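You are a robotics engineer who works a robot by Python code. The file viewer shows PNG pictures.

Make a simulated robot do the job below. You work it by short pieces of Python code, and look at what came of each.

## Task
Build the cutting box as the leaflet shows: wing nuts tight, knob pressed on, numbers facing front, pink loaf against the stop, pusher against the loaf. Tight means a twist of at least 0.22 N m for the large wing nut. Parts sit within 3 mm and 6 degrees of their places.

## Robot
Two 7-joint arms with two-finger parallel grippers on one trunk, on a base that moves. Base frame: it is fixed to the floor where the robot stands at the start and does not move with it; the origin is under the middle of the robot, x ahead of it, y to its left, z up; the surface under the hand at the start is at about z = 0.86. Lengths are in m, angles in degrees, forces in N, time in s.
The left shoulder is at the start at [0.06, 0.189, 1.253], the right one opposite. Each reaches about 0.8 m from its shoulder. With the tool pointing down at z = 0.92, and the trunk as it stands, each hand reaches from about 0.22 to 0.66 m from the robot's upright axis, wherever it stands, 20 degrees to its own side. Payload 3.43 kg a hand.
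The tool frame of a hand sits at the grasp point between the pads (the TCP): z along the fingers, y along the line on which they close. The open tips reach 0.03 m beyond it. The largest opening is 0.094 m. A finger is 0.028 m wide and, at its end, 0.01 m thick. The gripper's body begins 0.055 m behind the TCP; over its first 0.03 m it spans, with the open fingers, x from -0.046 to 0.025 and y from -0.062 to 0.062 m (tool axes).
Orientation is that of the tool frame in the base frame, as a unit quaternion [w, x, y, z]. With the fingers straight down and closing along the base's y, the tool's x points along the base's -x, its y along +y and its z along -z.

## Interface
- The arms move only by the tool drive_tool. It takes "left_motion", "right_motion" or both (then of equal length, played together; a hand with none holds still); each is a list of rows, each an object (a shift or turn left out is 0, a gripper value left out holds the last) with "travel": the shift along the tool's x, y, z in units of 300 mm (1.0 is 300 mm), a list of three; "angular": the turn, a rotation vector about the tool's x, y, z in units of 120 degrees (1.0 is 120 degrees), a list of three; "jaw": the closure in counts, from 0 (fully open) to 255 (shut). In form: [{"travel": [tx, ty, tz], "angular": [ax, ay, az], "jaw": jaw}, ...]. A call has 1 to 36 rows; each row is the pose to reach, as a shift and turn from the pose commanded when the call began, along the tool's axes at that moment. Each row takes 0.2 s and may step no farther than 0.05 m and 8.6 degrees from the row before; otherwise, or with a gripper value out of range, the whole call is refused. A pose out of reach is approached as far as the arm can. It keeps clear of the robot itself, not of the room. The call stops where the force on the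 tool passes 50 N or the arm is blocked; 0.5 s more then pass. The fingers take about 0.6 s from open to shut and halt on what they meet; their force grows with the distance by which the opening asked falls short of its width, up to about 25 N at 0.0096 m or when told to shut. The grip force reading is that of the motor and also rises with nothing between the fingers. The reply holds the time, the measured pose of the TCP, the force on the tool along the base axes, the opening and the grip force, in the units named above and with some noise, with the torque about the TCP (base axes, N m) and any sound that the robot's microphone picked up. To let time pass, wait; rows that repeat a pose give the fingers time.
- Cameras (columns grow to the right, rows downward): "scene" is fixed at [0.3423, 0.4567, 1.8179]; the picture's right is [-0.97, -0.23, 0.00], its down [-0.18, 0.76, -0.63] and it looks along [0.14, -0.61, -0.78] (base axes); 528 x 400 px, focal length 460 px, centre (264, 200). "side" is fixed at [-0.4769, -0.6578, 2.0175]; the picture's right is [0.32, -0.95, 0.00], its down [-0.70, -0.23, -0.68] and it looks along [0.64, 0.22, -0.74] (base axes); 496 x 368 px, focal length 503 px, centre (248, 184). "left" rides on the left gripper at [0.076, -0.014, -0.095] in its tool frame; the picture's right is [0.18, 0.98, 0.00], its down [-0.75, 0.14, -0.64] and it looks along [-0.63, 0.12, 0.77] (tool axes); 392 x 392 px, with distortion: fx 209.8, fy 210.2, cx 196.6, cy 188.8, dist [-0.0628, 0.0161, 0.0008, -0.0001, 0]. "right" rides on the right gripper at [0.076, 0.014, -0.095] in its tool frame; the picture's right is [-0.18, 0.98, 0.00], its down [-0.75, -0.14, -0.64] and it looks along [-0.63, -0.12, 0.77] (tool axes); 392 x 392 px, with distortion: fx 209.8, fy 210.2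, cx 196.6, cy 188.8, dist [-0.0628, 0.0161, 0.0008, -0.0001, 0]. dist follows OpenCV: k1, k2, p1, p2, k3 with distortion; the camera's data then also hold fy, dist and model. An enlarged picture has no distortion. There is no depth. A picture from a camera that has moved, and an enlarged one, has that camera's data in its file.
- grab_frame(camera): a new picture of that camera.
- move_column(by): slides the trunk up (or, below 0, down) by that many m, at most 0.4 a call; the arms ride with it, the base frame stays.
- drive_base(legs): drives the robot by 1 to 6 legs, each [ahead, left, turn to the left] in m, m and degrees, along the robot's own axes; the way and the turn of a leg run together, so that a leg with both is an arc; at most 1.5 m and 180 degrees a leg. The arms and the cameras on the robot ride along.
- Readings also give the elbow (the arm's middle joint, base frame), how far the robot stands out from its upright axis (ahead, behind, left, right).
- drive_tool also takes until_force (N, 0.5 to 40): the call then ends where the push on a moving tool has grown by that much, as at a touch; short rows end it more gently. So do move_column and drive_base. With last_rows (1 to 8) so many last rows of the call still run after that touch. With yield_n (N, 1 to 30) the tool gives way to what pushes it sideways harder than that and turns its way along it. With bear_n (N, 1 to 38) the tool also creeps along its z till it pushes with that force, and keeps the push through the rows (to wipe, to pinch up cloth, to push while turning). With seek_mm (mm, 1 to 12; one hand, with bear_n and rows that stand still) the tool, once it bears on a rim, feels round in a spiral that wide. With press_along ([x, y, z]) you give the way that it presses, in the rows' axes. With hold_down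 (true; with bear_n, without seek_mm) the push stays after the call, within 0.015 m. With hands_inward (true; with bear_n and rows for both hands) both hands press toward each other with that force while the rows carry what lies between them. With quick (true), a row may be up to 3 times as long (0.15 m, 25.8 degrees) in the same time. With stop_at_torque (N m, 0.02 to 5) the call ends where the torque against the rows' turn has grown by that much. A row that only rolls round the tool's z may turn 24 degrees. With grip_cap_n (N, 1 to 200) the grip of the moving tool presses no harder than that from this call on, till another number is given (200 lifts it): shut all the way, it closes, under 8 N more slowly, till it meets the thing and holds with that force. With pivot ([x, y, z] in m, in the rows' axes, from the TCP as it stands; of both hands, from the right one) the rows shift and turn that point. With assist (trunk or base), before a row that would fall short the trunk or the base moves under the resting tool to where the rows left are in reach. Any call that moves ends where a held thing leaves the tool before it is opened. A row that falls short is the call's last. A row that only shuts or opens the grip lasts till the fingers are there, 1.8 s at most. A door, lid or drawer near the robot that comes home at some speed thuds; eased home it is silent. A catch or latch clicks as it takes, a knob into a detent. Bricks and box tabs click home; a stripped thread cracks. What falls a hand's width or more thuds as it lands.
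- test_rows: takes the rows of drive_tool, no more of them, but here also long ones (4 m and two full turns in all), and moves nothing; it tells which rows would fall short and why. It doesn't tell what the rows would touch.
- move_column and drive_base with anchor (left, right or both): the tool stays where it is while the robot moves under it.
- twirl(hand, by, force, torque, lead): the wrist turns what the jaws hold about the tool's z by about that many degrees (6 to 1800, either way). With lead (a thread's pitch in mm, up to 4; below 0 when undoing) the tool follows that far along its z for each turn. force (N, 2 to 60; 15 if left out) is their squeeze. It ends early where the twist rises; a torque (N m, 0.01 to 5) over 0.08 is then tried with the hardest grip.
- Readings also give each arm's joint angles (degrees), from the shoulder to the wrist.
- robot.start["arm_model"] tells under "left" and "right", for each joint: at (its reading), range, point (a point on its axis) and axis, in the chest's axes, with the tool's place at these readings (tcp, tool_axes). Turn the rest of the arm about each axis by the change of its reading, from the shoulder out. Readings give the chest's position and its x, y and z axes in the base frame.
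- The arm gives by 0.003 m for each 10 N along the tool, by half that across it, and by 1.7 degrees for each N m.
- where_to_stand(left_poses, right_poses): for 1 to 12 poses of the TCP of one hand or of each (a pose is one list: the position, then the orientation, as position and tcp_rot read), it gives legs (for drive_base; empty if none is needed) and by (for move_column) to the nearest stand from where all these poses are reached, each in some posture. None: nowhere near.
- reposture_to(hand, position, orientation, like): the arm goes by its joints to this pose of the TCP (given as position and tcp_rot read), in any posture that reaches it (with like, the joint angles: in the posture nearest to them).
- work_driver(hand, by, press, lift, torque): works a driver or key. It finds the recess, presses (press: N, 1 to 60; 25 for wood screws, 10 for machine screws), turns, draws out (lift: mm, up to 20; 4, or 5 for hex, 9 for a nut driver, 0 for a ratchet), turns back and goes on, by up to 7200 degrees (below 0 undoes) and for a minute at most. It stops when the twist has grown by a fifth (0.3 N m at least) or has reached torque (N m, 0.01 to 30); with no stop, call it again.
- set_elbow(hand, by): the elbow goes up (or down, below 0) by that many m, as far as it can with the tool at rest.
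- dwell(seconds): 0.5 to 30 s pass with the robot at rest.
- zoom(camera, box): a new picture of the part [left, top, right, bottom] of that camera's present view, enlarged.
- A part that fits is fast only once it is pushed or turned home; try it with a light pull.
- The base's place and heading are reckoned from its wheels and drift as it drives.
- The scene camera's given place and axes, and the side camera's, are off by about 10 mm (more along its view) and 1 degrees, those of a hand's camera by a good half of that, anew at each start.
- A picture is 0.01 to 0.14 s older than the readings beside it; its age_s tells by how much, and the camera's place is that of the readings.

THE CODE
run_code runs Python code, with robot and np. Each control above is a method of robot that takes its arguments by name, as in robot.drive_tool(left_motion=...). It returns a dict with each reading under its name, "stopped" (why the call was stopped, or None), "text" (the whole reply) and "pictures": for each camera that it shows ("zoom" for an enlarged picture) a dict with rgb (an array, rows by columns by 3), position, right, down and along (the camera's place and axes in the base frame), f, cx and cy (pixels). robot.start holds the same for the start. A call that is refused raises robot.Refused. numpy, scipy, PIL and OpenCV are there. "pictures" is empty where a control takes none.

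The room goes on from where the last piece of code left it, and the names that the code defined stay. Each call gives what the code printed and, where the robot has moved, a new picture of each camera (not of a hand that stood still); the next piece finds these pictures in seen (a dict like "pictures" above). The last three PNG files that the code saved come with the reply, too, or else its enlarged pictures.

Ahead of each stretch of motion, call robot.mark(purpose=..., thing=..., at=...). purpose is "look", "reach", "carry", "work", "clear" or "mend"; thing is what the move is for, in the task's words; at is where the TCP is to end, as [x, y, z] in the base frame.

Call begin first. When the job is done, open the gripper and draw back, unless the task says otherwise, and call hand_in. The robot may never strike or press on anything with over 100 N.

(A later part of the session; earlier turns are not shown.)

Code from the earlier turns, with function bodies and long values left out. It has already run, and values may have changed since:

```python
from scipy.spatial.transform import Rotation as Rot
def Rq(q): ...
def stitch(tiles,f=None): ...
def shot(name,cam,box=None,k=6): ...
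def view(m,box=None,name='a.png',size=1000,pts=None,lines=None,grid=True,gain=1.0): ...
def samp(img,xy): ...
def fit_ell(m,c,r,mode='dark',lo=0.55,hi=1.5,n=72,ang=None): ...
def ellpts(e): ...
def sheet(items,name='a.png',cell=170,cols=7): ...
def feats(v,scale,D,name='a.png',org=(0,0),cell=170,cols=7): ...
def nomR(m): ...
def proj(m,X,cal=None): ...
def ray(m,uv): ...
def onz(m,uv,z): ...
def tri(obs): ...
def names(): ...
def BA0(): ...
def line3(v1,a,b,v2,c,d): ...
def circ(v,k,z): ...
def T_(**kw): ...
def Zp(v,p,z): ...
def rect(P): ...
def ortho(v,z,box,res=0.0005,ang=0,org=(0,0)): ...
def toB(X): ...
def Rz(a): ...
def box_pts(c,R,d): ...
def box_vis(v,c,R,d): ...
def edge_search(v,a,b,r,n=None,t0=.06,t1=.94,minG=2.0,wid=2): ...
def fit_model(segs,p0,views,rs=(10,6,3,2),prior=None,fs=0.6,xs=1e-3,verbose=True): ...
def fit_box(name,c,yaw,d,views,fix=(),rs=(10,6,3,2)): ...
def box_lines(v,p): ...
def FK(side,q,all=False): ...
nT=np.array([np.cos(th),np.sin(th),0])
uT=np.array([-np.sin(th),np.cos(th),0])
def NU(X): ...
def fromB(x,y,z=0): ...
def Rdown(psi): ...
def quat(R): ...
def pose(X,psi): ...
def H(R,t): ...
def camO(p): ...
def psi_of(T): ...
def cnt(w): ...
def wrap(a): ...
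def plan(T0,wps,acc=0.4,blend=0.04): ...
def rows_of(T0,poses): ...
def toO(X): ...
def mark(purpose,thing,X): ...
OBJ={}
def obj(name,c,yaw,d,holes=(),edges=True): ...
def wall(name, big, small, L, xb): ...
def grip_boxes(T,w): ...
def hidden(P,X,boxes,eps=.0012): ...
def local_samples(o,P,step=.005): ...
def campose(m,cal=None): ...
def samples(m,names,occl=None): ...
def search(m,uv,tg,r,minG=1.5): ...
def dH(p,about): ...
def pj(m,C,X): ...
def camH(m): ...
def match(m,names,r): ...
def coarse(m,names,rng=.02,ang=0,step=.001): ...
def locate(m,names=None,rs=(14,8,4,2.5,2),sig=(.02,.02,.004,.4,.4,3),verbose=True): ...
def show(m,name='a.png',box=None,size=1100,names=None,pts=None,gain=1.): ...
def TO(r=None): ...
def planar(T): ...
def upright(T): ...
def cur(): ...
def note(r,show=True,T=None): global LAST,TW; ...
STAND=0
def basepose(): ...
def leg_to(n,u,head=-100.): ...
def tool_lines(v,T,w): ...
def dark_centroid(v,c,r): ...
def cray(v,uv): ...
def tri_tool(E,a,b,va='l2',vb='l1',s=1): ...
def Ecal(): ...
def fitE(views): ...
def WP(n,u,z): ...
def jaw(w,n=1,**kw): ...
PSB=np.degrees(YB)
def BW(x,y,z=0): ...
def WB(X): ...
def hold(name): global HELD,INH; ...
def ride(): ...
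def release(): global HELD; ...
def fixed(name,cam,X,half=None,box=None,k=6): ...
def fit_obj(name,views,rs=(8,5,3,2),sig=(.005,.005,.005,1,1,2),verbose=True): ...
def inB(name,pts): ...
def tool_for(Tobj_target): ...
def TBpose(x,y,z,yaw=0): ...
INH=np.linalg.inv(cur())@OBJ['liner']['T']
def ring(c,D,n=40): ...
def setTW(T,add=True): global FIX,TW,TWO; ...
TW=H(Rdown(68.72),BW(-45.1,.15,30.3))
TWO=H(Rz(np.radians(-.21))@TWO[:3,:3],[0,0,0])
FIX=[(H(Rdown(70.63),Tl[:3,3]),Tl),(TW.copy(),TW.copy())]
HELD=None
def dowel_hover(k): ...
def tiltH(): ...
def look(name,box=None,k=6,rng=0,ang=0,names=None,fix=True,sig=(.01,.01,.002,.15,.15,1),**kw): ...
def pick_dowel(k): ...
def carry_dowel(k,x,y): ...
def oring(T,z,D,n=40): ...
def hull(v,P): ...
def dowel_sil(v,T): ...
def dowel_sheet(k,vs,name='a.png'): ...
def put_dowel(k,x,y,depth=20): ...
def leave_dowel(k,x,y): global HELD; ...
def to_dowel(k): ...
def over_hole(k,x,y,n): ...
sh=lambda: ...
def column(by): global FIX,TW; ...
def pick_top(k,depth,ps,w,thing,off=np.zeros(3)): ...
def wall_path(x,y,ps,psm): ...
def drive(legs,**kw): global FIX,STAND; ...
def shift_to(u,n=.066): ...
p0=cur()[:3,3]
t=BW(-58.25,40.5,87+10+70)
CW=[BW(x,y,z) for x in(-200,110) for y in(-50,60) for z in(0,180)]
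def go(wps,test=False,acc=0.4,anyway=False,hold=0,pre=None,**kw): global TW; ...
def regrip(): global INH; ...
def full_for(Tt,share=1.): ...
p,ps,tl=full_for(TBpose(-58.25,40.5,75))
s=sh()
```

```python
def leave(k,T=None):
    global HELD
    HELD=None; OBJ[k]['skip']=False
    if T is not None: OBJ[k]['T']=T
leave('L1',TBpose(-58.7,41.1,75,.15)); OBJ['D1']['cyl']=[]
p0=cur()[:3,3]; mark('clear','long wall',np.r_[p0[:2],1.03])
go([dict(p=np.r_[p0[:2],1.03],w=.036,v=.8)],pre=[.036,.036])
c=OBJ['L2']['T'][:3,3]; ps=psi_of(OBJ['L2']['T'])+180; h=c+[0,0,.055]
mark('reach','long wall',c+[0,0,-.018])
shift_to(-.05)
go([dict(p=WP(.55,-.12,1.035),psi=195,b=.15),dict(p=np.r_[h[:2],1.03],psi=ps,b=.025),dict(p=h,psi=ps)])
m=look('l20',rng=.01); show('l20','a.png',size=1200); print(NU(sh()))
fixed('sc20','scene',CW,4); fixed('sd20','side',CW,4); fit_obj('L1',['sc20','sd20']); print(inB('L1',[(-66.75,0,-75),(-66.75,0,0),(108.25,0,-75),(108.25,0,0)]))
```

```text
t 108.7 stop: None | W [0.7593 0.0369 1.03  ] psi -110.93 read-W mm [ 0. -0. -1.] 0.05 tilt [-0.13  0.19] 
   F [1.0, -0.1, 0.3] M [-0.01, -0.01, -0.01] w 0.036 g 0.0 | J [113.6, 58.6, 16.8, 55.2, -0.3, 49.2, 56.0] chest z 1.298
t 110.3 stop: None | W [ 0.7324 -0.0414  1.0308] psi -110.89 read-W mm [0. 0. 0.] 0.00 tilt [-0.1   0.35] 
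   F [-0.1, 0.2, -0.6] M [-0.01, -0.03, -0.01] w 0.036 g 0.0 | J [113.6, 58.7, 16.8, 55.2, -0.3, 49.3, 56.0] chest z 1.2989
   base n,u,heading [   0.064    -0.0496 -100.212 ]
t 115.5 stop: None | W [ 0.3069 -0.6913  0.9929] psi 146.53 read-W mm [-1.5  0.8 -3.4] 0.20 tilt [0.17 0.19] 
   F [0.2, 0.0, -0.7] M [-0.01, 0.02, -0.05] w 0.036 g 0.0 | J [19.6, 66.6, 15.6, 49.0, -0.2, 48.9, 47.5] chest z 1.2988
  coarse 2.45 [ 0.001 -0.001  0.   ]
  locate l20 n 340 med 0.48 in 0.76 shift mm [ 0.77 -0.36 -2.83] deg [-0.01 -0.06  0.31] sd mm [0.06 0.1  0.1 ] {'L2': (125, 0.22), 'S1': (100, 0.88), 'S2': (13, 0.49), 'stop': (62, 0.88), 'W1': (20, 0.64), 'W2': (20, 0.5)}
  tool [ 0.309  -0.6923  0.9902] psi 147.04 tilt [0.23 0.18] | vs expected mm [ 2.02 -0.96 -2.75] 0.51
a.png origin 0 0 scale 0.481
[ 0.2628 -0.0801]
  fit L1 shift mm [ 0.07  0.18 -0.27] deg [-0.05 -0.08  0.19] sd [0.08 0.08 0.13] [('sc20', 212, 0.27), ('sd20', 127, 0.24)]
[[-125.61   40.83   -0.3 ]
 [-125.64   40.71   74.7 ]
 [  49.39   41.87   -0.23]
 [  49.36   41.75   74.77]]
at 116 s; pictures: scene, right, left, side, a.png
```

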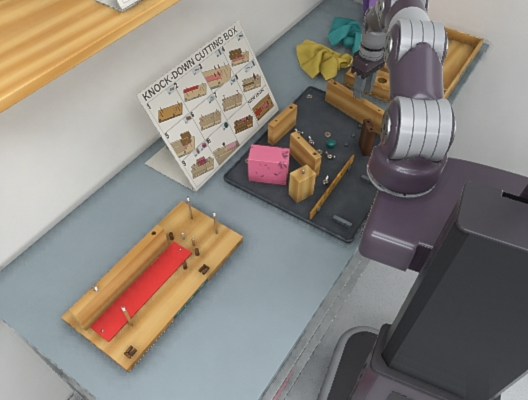

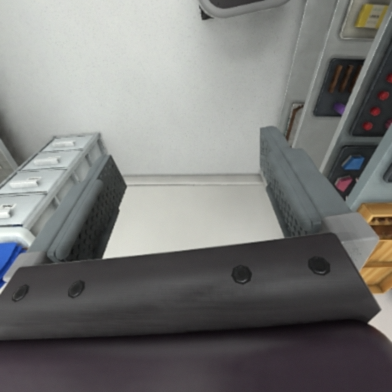

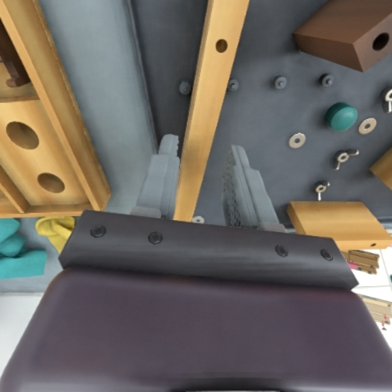

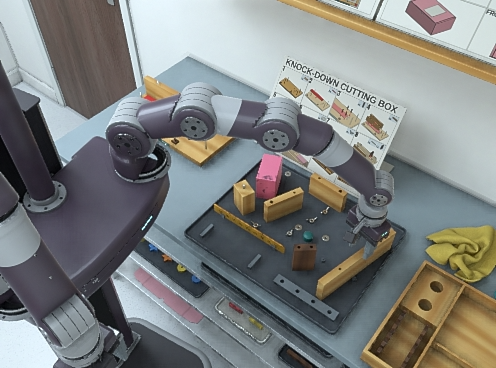

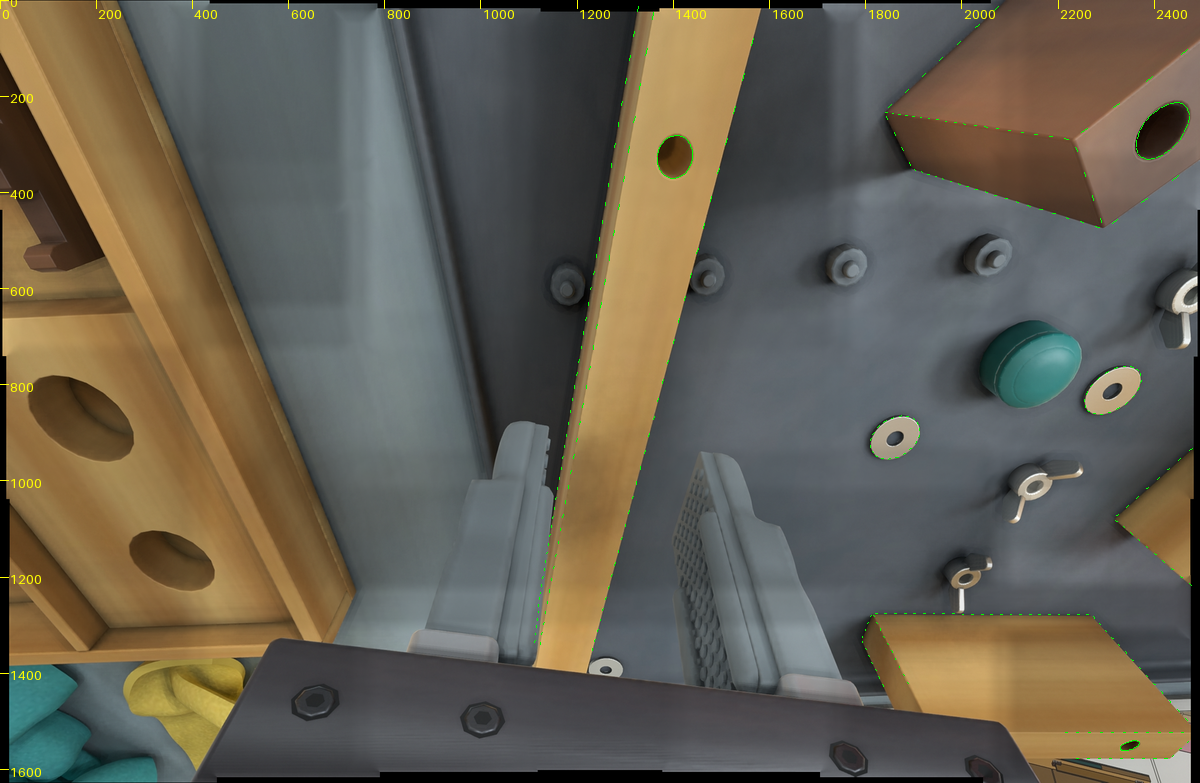

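```python
pick_top('L2',.048,psi_of(OBJ['L2']['T'])+180,.035,'long wall')
p0=cur()[:3,3]; t=BW(-58.25,-40.5,87+10+57)
mark('carry','long wall',BW(-58.25,-40.5,57))
go([dict(p=np.r_[p0[:2],1.045],b=.02,v=.6),dict(p=WP(.53,-.12,1.052),psi=105,b=.15,v=.85),dict(p=t+[0,0,.012],psi=PSB+180,b=.01,v=.85),dict(p=t,psi=PSB+180,v=.4)])
m=look('l21',rng=.006,names=['board','liner','L1','D2','D3','D4']); show('l21','a.png',size=1100)
fixed('sc21','scene',CW,4); fixed('sd21','side',CW,4)
HL=[(-66.75,0,-75),(-66.75,0,0),(108.25,0,-75),(108.25,0,0)]
fit_obj('L2',['sc21','sd21']); fit_obj('L2',['sc21','sd21','l21'],rs=(3,2)); print(inB('L2',HL))
show('sc21','b.png'); show('sd21','c.png')
```

```text
t 116.7 stop: None | W [ 0.3069 -0.6913  0.9199] psi 146.53 read-W mm [ 1.8  0.5 -1.2] 0.10 tilt [0.16 0.55] 
   F [0.7, 1.0, 0.5] M [0.02, 0.0, 0.02] w 0.0353 g 0.0 | J [19.6, 79.1, 13.4, 40.8, -0.2, 47.0, 47.1] chest z 1.2988
t 117.2 stop: None | W [ 0.3069 -0.6913  0.9199] psi 146.53 read-W mm [ 2.5  0.8 -0.3] 0.10 tilt [0.05 0.58] 
   F [0.3, -0.4, -0.7] M [-0.03, -0.03, -0.03] w 0.0241 g 24.6 | J [19.5, 79.2, 13.3, 40.7, -0.2, 47.2, 47.1] chest z 1.2988
in hand [  0.   0. -18.]
t 124.0 stop: None | W [0.683  0.0657 1.0357] psi 69.10 read-W mm [ 2.  -0.3  2.7] 0.02 tilt [0.03 0.16] 
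   F [-0.2, -0.4, -1.7] M [0.01, -0.01, 0.04] w 0.0241 g 24.7 | J [126.0, 55.7, 17.9, 58.1, -0.1, 48.1, -136.9] chest z 1.2984
  coarse 2.52 [ 0.005 -0.002  0.   ]
  locate l21 n 157 med 0.24 in 0.92 shift mm [-0.19  0.65  2.87] deg [-0.12  0.05 -0.12] sd mm [0.21 0.23 0.14] {'board': (66, 0.02), 'L1': (91, 0.48)}
  tool [0.6876 0.0642 1.0387] psi 68.99 tilt [-0.02  0.04] | vs expected mm [ 4.56 -1.55  3.06] -0.11
a.png origin 0 0 scale 0.4409
  fit L2 shift mm [ 0.28  0.66 -0.56] deg [0.  0.1 0.1] sd [0.08 0.06 0.13] [('sc21', 217, 0.25), ('sd21', 149, 0.24)]
  fit L2 shift mm [ 0.07 -0.06 -0.07] deg [-0.01  0.07 -0.04] sd [0.03 0.04 0.08] [('sc21', 217, 0.25), ('sd21', 147, 0.24), ('l21', 68, 0.56)]
[[-125.8   -35.76   99.37]
 [-125.86  -35.51  174.37]
 [  49.2   -35.89   99.51]
 [  49.14  -35.64  174.5 ]]
b.png origin 0 0 scale 1.0157
c.png origin 0 0 scale 1.7713
at 124 s; pictures: scene, left, side, a.png, b.png, c.png
```

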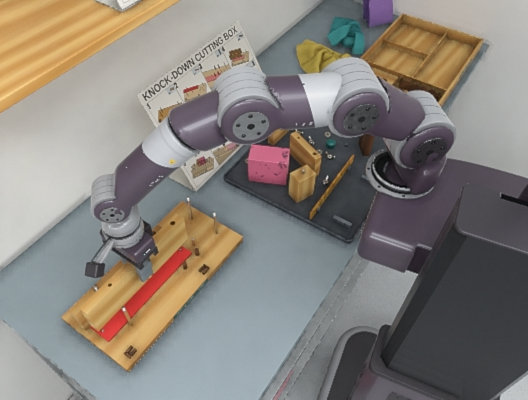

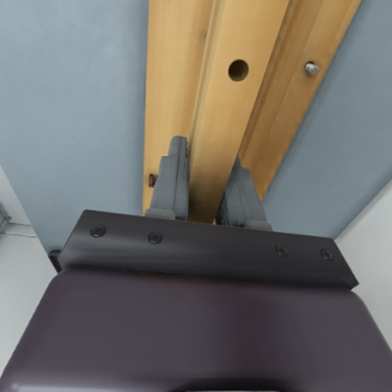

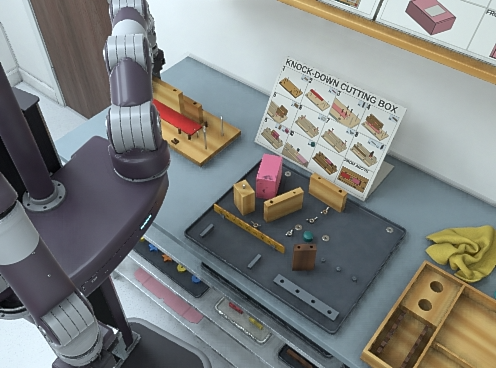

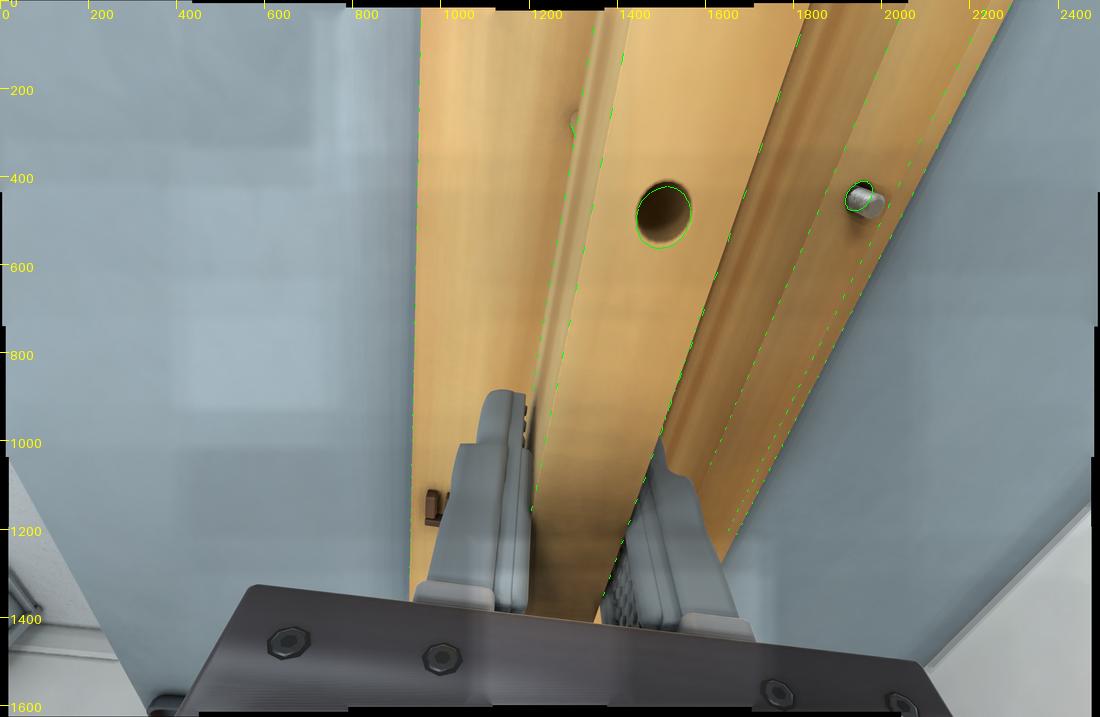

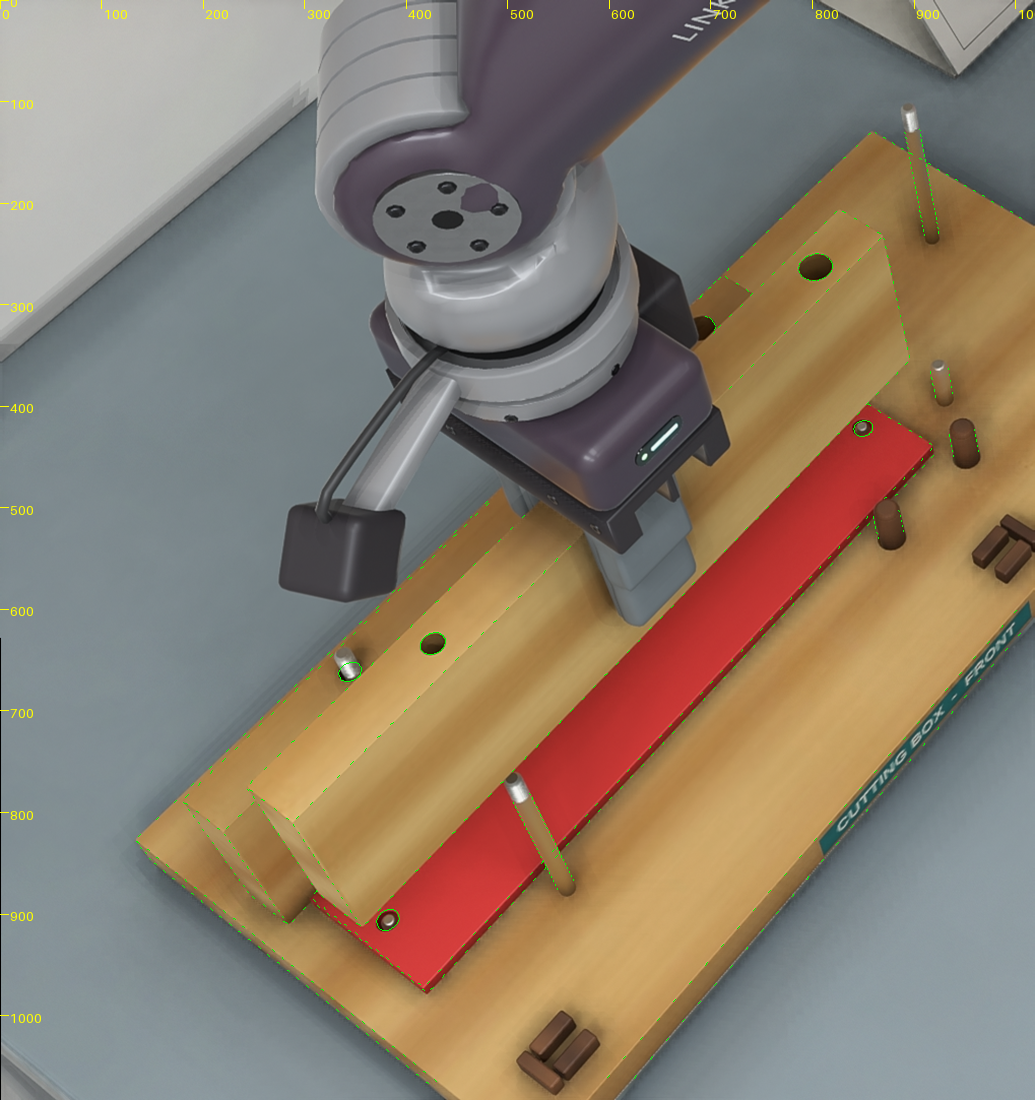

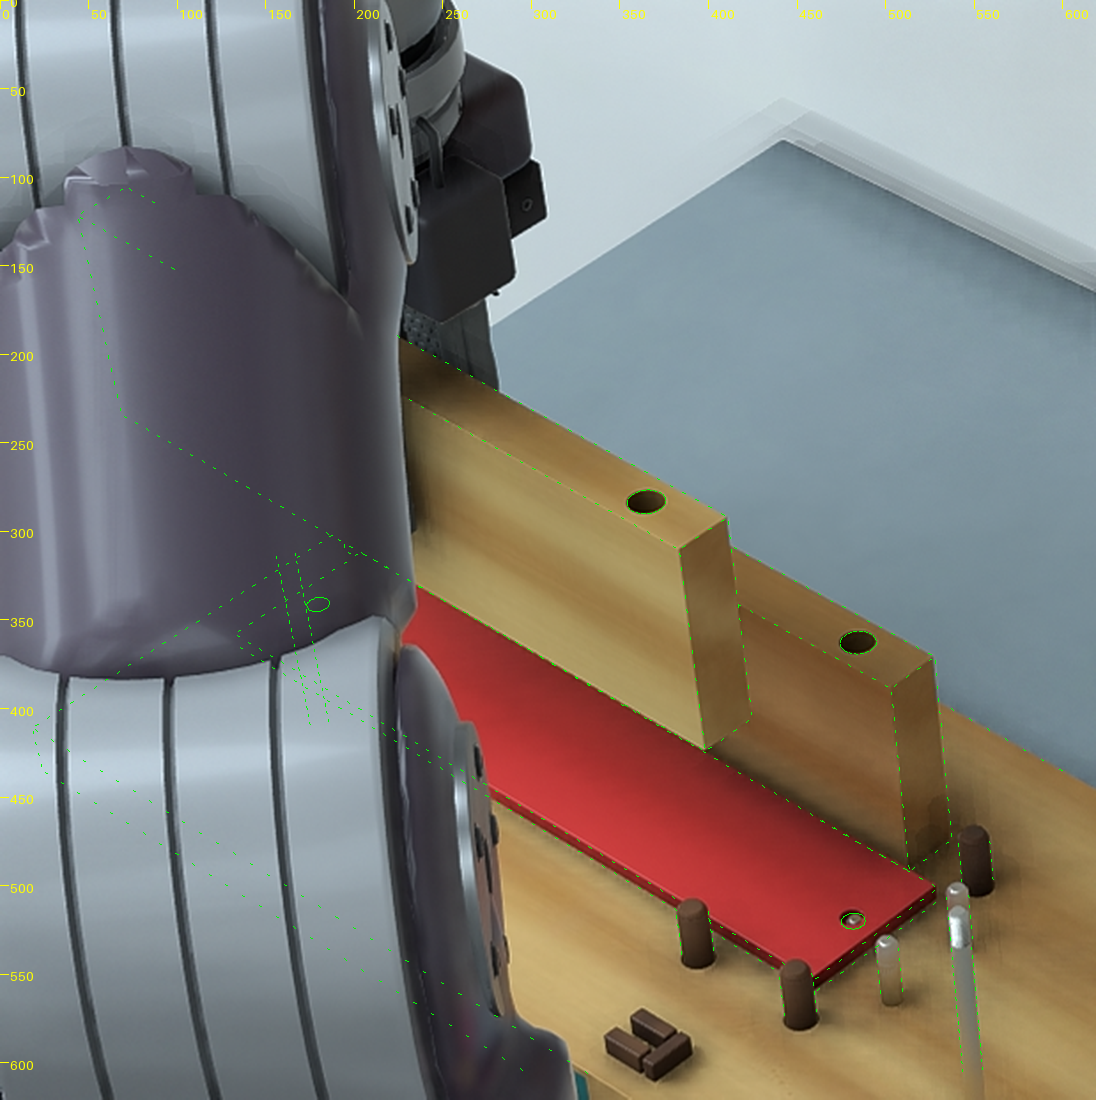

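```python
def lower_wall(k,x,y,f=6):
    regrip(); p,ps,tl=full_for(TBpose(x,y,75)); print(WB(p),ps,np.degrees(tl))
    go([dict(p=p+[0,0,.093],psi=ps,tilt=tl,b=.002,v=.1),dict(p=p+[0,0,-.003],psi=ps,tilt=tl,v=.11)],until_force=f); print(inB(k,[(0,0,-75)]))
lower_wall('L2',-58.25,-40.5)
fixed('sc22','scene',CW,4); fixed('sd22','side',CW,4)
fit_obj('L2',['sc22','sd22']); print(inB('L2',HL)); show('sc22','a.png')
```

```text
[-57.5881 -40.5709  57.6381] 68.8471775121374 [-0.0248 -0.193  -0.0001]
t 126.1 stop: None | W [0.6827 0.0651 1.0115] psi 68.85 read-W mm [-0.2  1.2 -0. ] 0.07 tilt [0.24 0.45] 
   F [0.0, -0.6, -2.6] M [-0.05, -0.08, -0.07] w 0.0241 g 24.7 | J [126.3, 57.6, 19.4, 58.1, -0.4, 44.4, -137.0] chest z 1.2984
    ["stopped in row 8 (left hand): the force on the tool changed by as much as was asked; the commanded pose now lies on the row's line, as far along as the tool got"]
[[-58.25 -40.5   72.24]]
  fit L2 shift mm [-1.01 -1.02  0.23] deg [ 1.37 -0.73 -0.06] sd [0.08 0.06 0.15] [('sc22', 218, 0.24), ('sd22', 145, 0.26)]
[[-125.68  -40.76   74.29]
 [-123.66  -41.01  149.26]
 [  49.26  -40.94   69.59]
 [  51.27  -41.19  144.56]]
a.png origin 0 0 scale 1.0157
at 126 s; pictures: scene, left, side, a.png
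```

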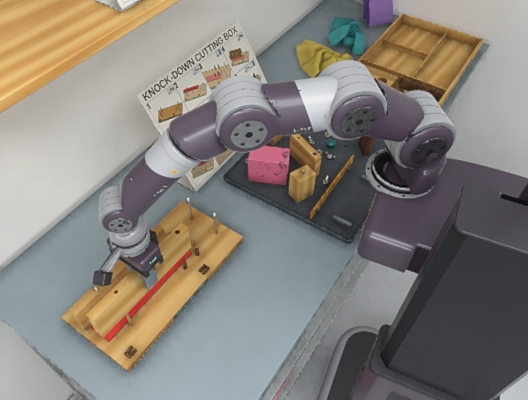

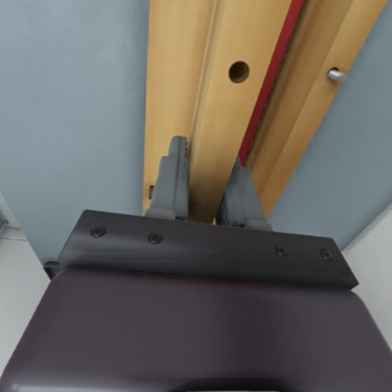

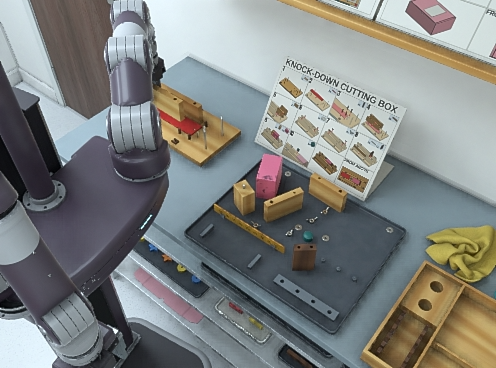

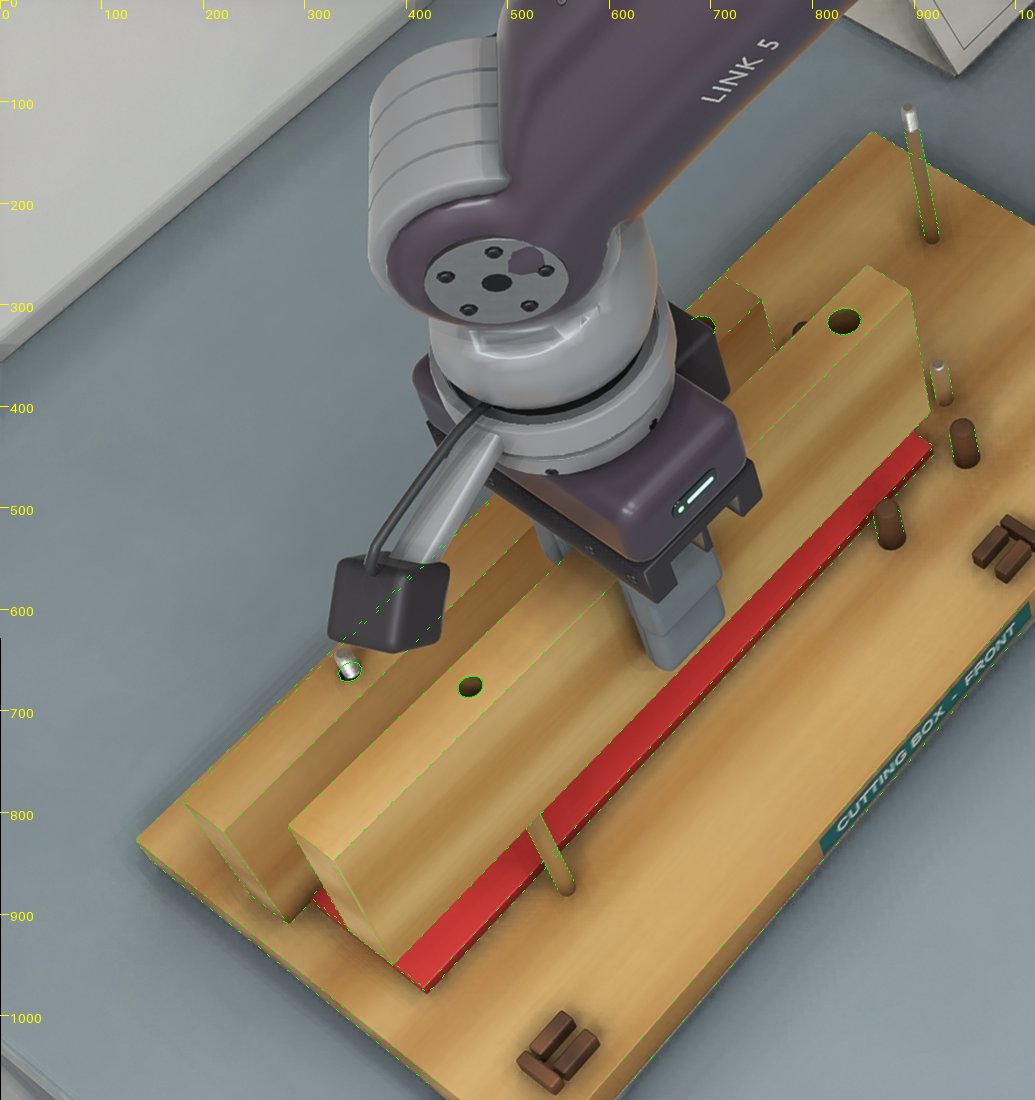

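```python
regrip(); p,ps,tl=full_for(TBpose(-58.15,-40.4,75)); print(WB(p),WB(cur()[:3,3]),ps,np.degrees(tl))
go([dict(p=p+[0,0,.073],psi=ps,tilt=tl,b=.001,v=.05),dict(p=p+[0,0,-.003],psi=ps,tilt=tl,v=.1)],until_force=6); print(inB('L2',[(0,0,-75)]))
fixed('sc23','scene',CW,4); fixed('sd23','side',CW,4)
fit_obj('L2',['sc23','sd23']); print(inB('L2',HL)); show('sc23','a.png')
```

```text
[-58.3285 -39.9494  57.3936] [-57.5881 -40.5709 129.8754] 68.90881335336034 [-1.3961  0.5336  0.0001]
t 131.2 stop: None | W [0.6835 0.0656 0.9392] psi 68.91 read-W mm [-0.   0.5  0. ] 0.17 tilt [-0.64 -0.88] 
   F [-1.9, -1.3, 1.5] M [0.34, -0.15, 0.04] w 0.0241 g 25.1 | J [126.7, 71.1, 17.2, 48.7, 0.9, 43.8, -138.2] chest z 1.2985
    ["stopped in row 21 (left hand): the force on the tool changed by as much as was asked; the commanded pose now lies on the row's line, as far along as the tool got"]
[[-58.15 -40.4    0.14]]
  fit L2 shift mm [0.64 0.59 0.24] deg [ 0.1  -0.07  0.14] sd [0.09 0.06 0.17] [('sc23', 208, 0.27), ('sd23', 148, 0.24)]
[[-125.83  -40.14    0.51]
 [-125.68  -40.18   75.51]
 [  49.17  -39.7     0.16]
 [  49.32  -39.75   75.16]]
a.png origin 0 0 scale 1.0157
at 131 s; pictures: scene, left, side, a.png
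```

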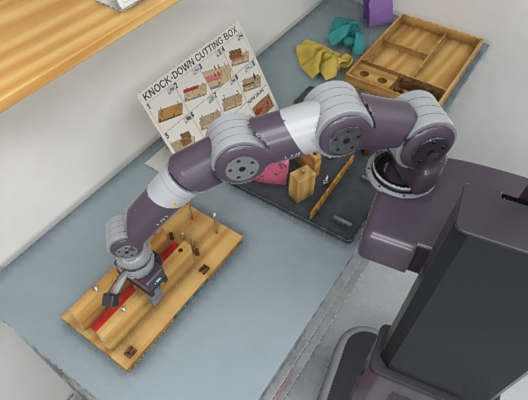

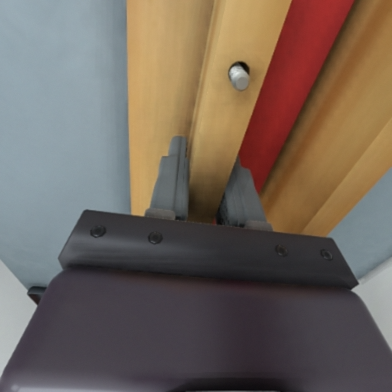

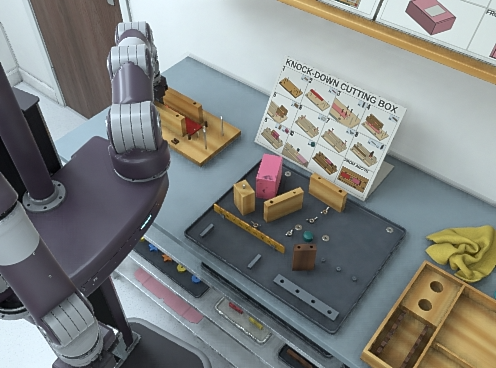

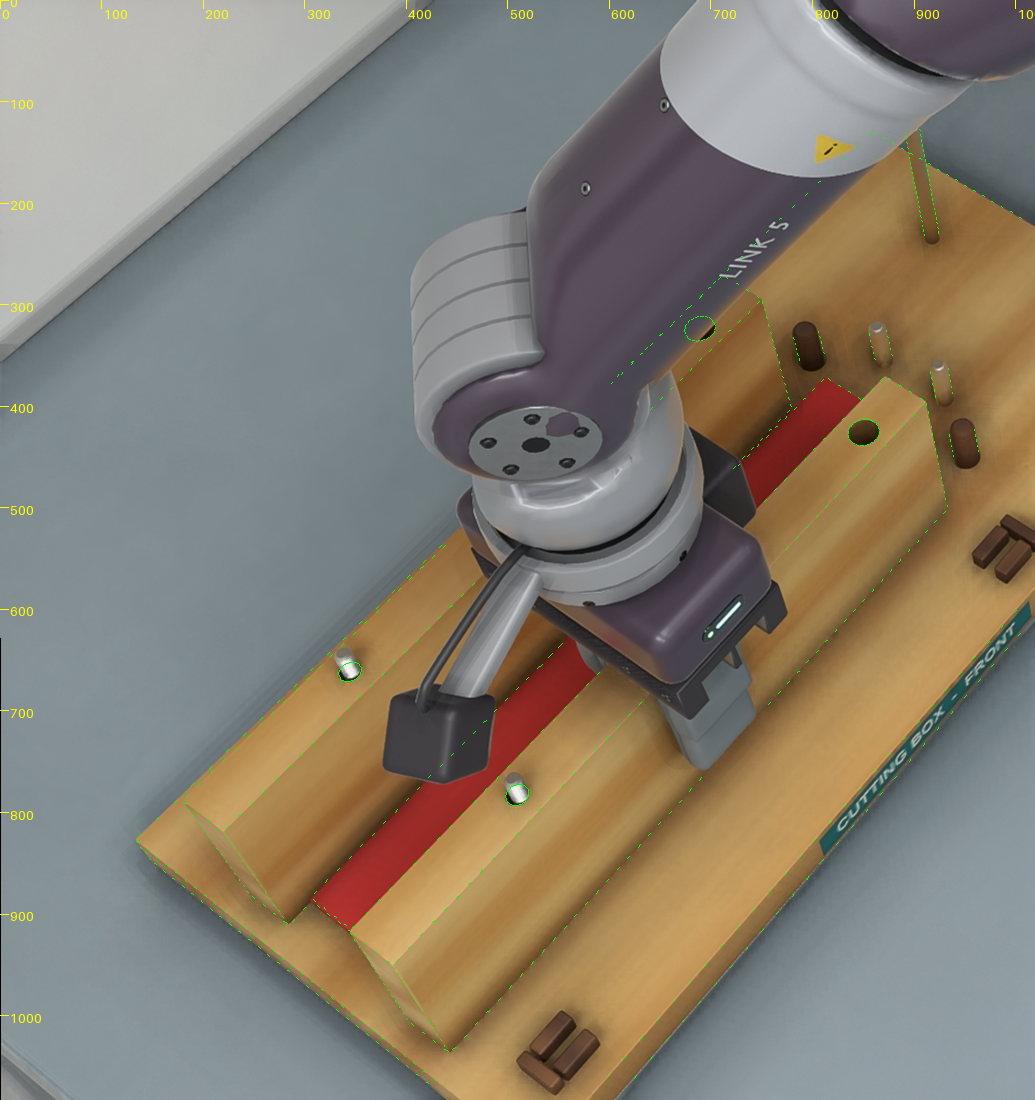

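```python
leave('L2',TBpose(-58.9,-40.0,75,.14)); OBJ['D3']['cyl']=[]
for k in('L1','L2'): OBJ[k]['holes']=[h for h in OBJ[k]['holes'] if h[2]>.01]
OBJ['board']['cyl']=[c for c in OBJ['board']['cyl'] if c[0]>0]+[(-.125,y,.077,.085,.006) for y in(-.0405,.0405)]
p0=cur()[:3,3]; c=OBJ['S1']['T'][:3,3]; ps=psi_of(OBJ['S1']['T']); h=c+[0,0,.055]
mark('reach','short wall',c+[0,0,-.018])
go([dict(p=np.r_[p0[:2],1.035],w=.036,v=.8,b=.02),dict(p=WP(.62,-.05,1.04),b=.15),dict(p=np.r_[h[:2],1.03],psi=ps,b=.025),dict(p=h,psi=ps)],pre=[.036,.036])
m=look('l24',rng=.006); show('l24','a.png',size=1200)
fixed('sc24','scene',CW,4); fixed('sd24','side',CW,4); fit_obj('L2',['sc24','sd24']); print(inB('L2',HL))
```

```text
t 136.9 stop: None | W [ 0.5247 -0.5649  0.9929] psi 66.38 read-W mm [-0.9  2.3 -3.6] -0.20 tilt [-0.    0.41] 
   F [-1.0, 0.5, 0.0] M [0.0, -0.02, -0.01] w 0.0363 g 0.0 | J [47.3, 58.1, 21.6, 58.8, -0.3, 41.7, -60.8] chest z 1.2987
  coarse 2.85 [0.001 0.001 0.   ]
  locate l24 n 338 med 0.27 in 0.82 shift mm [-0.63 -0.26 -2.67] deg [-0.01  0.05  0.13] sd mm [0.06 0.1  0.07] {'S1': (162, 0.26), 'S2': (79, 0.28), 'stop': (23, 1.2), 'W1': (20, 0.5), 'W2': (17, 0.78), 'rack': (37, 0.23)}
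  tool [ 0.5252 -0.5642  0.9903] psi 66.32 tilt [-0.05  0.41] | vs expected mm [ 0.46  0.69 -2.65] -0.06
a.png origin 0 0 scale 0.481
  fit L2 shift mm [ 0.08 -0.    0.01] deg [-0.05 -0.02 -0.09] sd [0.09 0.08 0.16] [('sc24', 220, 0.27), ('sd24', 125, 0.39)]
[[-125.62  -39.94   -0.04]
 [-125.67  -39.98   74.96]
 [  49.38  -39.79    0.09]
 [  49.33  -39.84   75.09]]
at 137 s; pictures: scene, left, side, a.png
```

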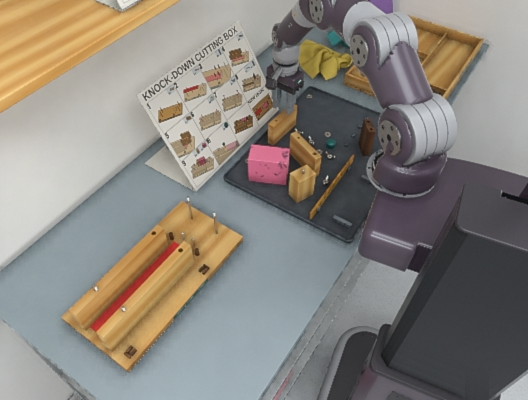

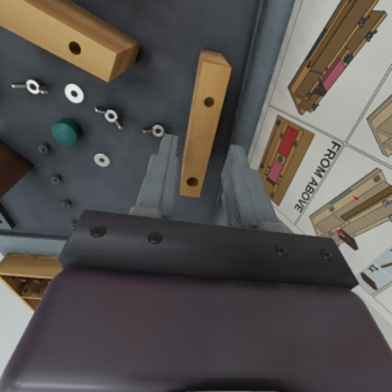

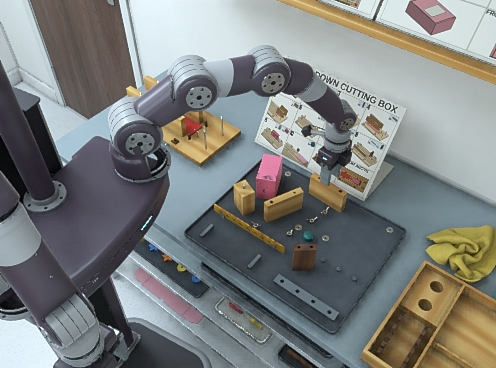

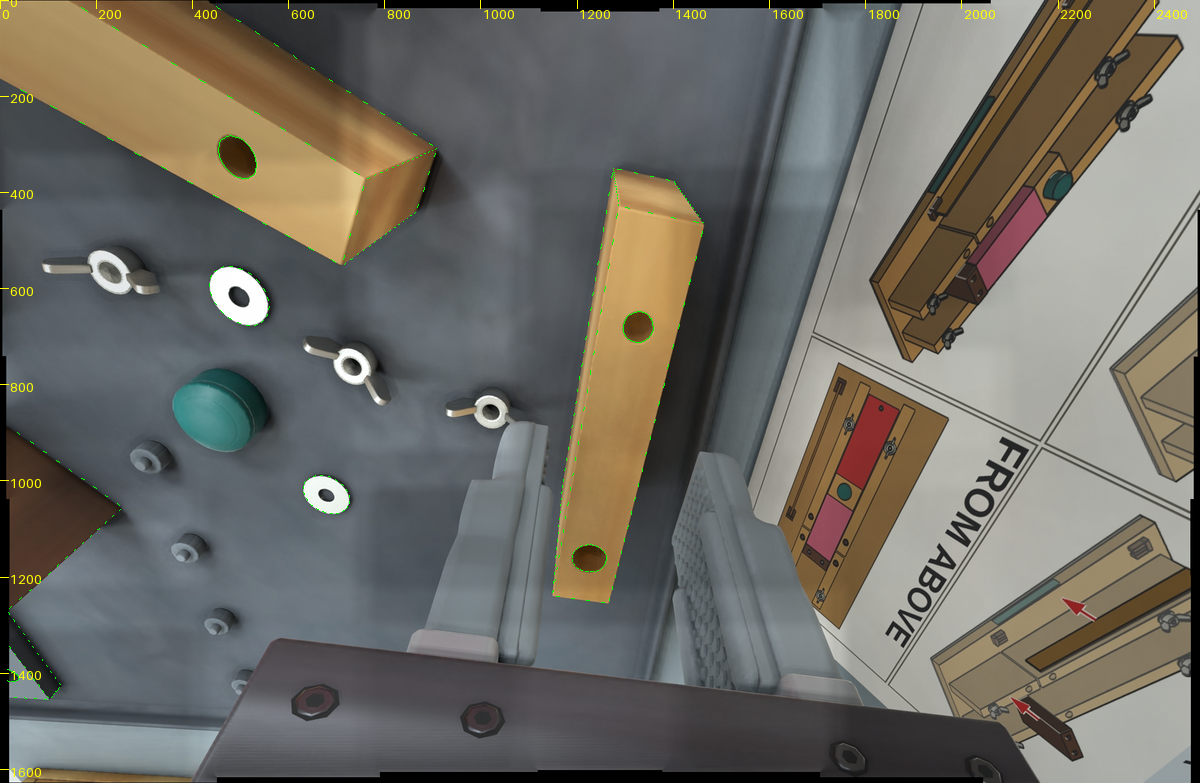

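```python
ps=psi_of(OBJ['S1']['T']); pick_top('S1',.048,ps,.035,'short wall')
p0=cur()[:3,3]; t=BW(135.75,40.5,87+10+57)
mark('carry','short wall',BW(135.75,40.5,57))
go([dict(p=np.r_[p0[:2],1.0],b=.01,v=.7),dict(p=np.r_[(p0-.015*nT+.01*uT)[:2],1.048],psi=ps+15,b=.02),dict(p=WP(.62,-.12,1.052),psi=ps+100,b=.1),dict(p=t+[0,0,.012],psi=PSB,b=.01),dict(p=t,psi=PSB,v=.4)])
m=look('l25',rng=.006,names=['board','liner','L1','L2','D2','D4']); show('l25','a.png',size=1100)
CS=[BW(x,y,z) for x in(40,200) for y in(-50,60) for z in(0,180)]
fixed('sc25','scene',CS,4); fixed('sd25','side',CS,4)
HS=[(34.25,0,-75),(34.25,0,0),(-40.75,0,-75),(-40.75,0,0)]
fit_obj('S1',['sc25','sd25']); print(inB('S1',HS)); fit_obj('S1',['sc25','sd25','l25'],rs=(3,2)); print(inB('S1',HS))
show('sc25','b.png'); show('sd25','c.png')
```

```text
t 138.1 stop: None | W [ 0.5247 -0.5649  0.9199] psi 66.38 read-W mm [ 0.5 -2.   0.2] -0.28 tilt [-0.22  0.54] 
   F [0.1, -0.1, -0.5] M [0.01, -0.01, 0.03] w 0.0351 g 0.0 | J [47.2, 70.2, 20.4, 50.8, -0.3, 39.0, -60.7] chest z 1.2987
t 138.7 stop: None | W [ 0.5247 -0.5649  0.9199] psi 66.38 read-W mm [-0.3  1.  -0. ] -0.18 tilt [-0.22  0.13] 
   F [-0.4, 0.2, 0.4] M [-0.02, 0.0, -0.01] w 0.0239 g 24.3 | J [47.3, 69.8, 20.8, 51.3, 0.0, 38.3, -61.0] chest z 1.2987
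in hand [  0.   0. -18.]
t 144.7 stop: None | W [ 0.6895 -0.1444  1.0357] psi -110.90 read-W mm [2.1 1.3 3.5] -0.00 tilt [-0.11  0.35] 
   F [0.4, -0.6, -0.6] M [0.03, -0.02, -0.02] w 0.0239 g 24.4 | J [102.5, 44.2, 26.3, 70.7, -0.3, 38.8, 66.8] chest z 1.2983
  coarse 3.62 [0. 0. 0.]
  locate l25 n 185 med 0.27 in 0.83 shift mm [-0.49  0.44  1.71] deg [ 0.   -0.06  0.  ] sd mm [0.44 0.45 0.35] {'board': (154, 0.21), 'liner': (3, 1.06), 'L2': (18, 0.97), 'D4': (10, 1.52)}
  tool [ 0.6891 -0.144   1.0374] psi -110.91 tilt [-0.04  0.35] | vs expected mm [-0.37  0.45  1.72] -0.00
a.png origin 0 0 scale 0.4409
  fit S1 shift mm [0.34 1.   0.83] deg [-0.08 -0.07 -0.09] sd [0.09 0.07 0.1 ] [('sc25', 109, 0.26), ('sd25', 114, 0.23)]
[[168.42  39.87  99.4 ]
 [168.76  39.95 174.39]
 [ 93.42  39.99  99.74]
 [ 93.76  40.07 174.74]]
  fit S1 shift mm [ 0.04 -0.02  0.  ] deg [-0.03  0.08  0.01] sd [0.04 0.04 0.07] [('sc25', 109, 0.26), ('sd25', 114, 0.25), ('l25', 69, 0.57)]
[[168.49  39.83  99.43]
 [168.77  40.   174.43]
 [ 93.5   39.95  99.7 ]
 [ 93.77  40.11 174.7 ]]
b.png origin 0 0 scale 1.5089
c.png origin 0 0 scale 2.0
at 145 s; pictures: scene, left, side, a.png, b.png, c.png
```

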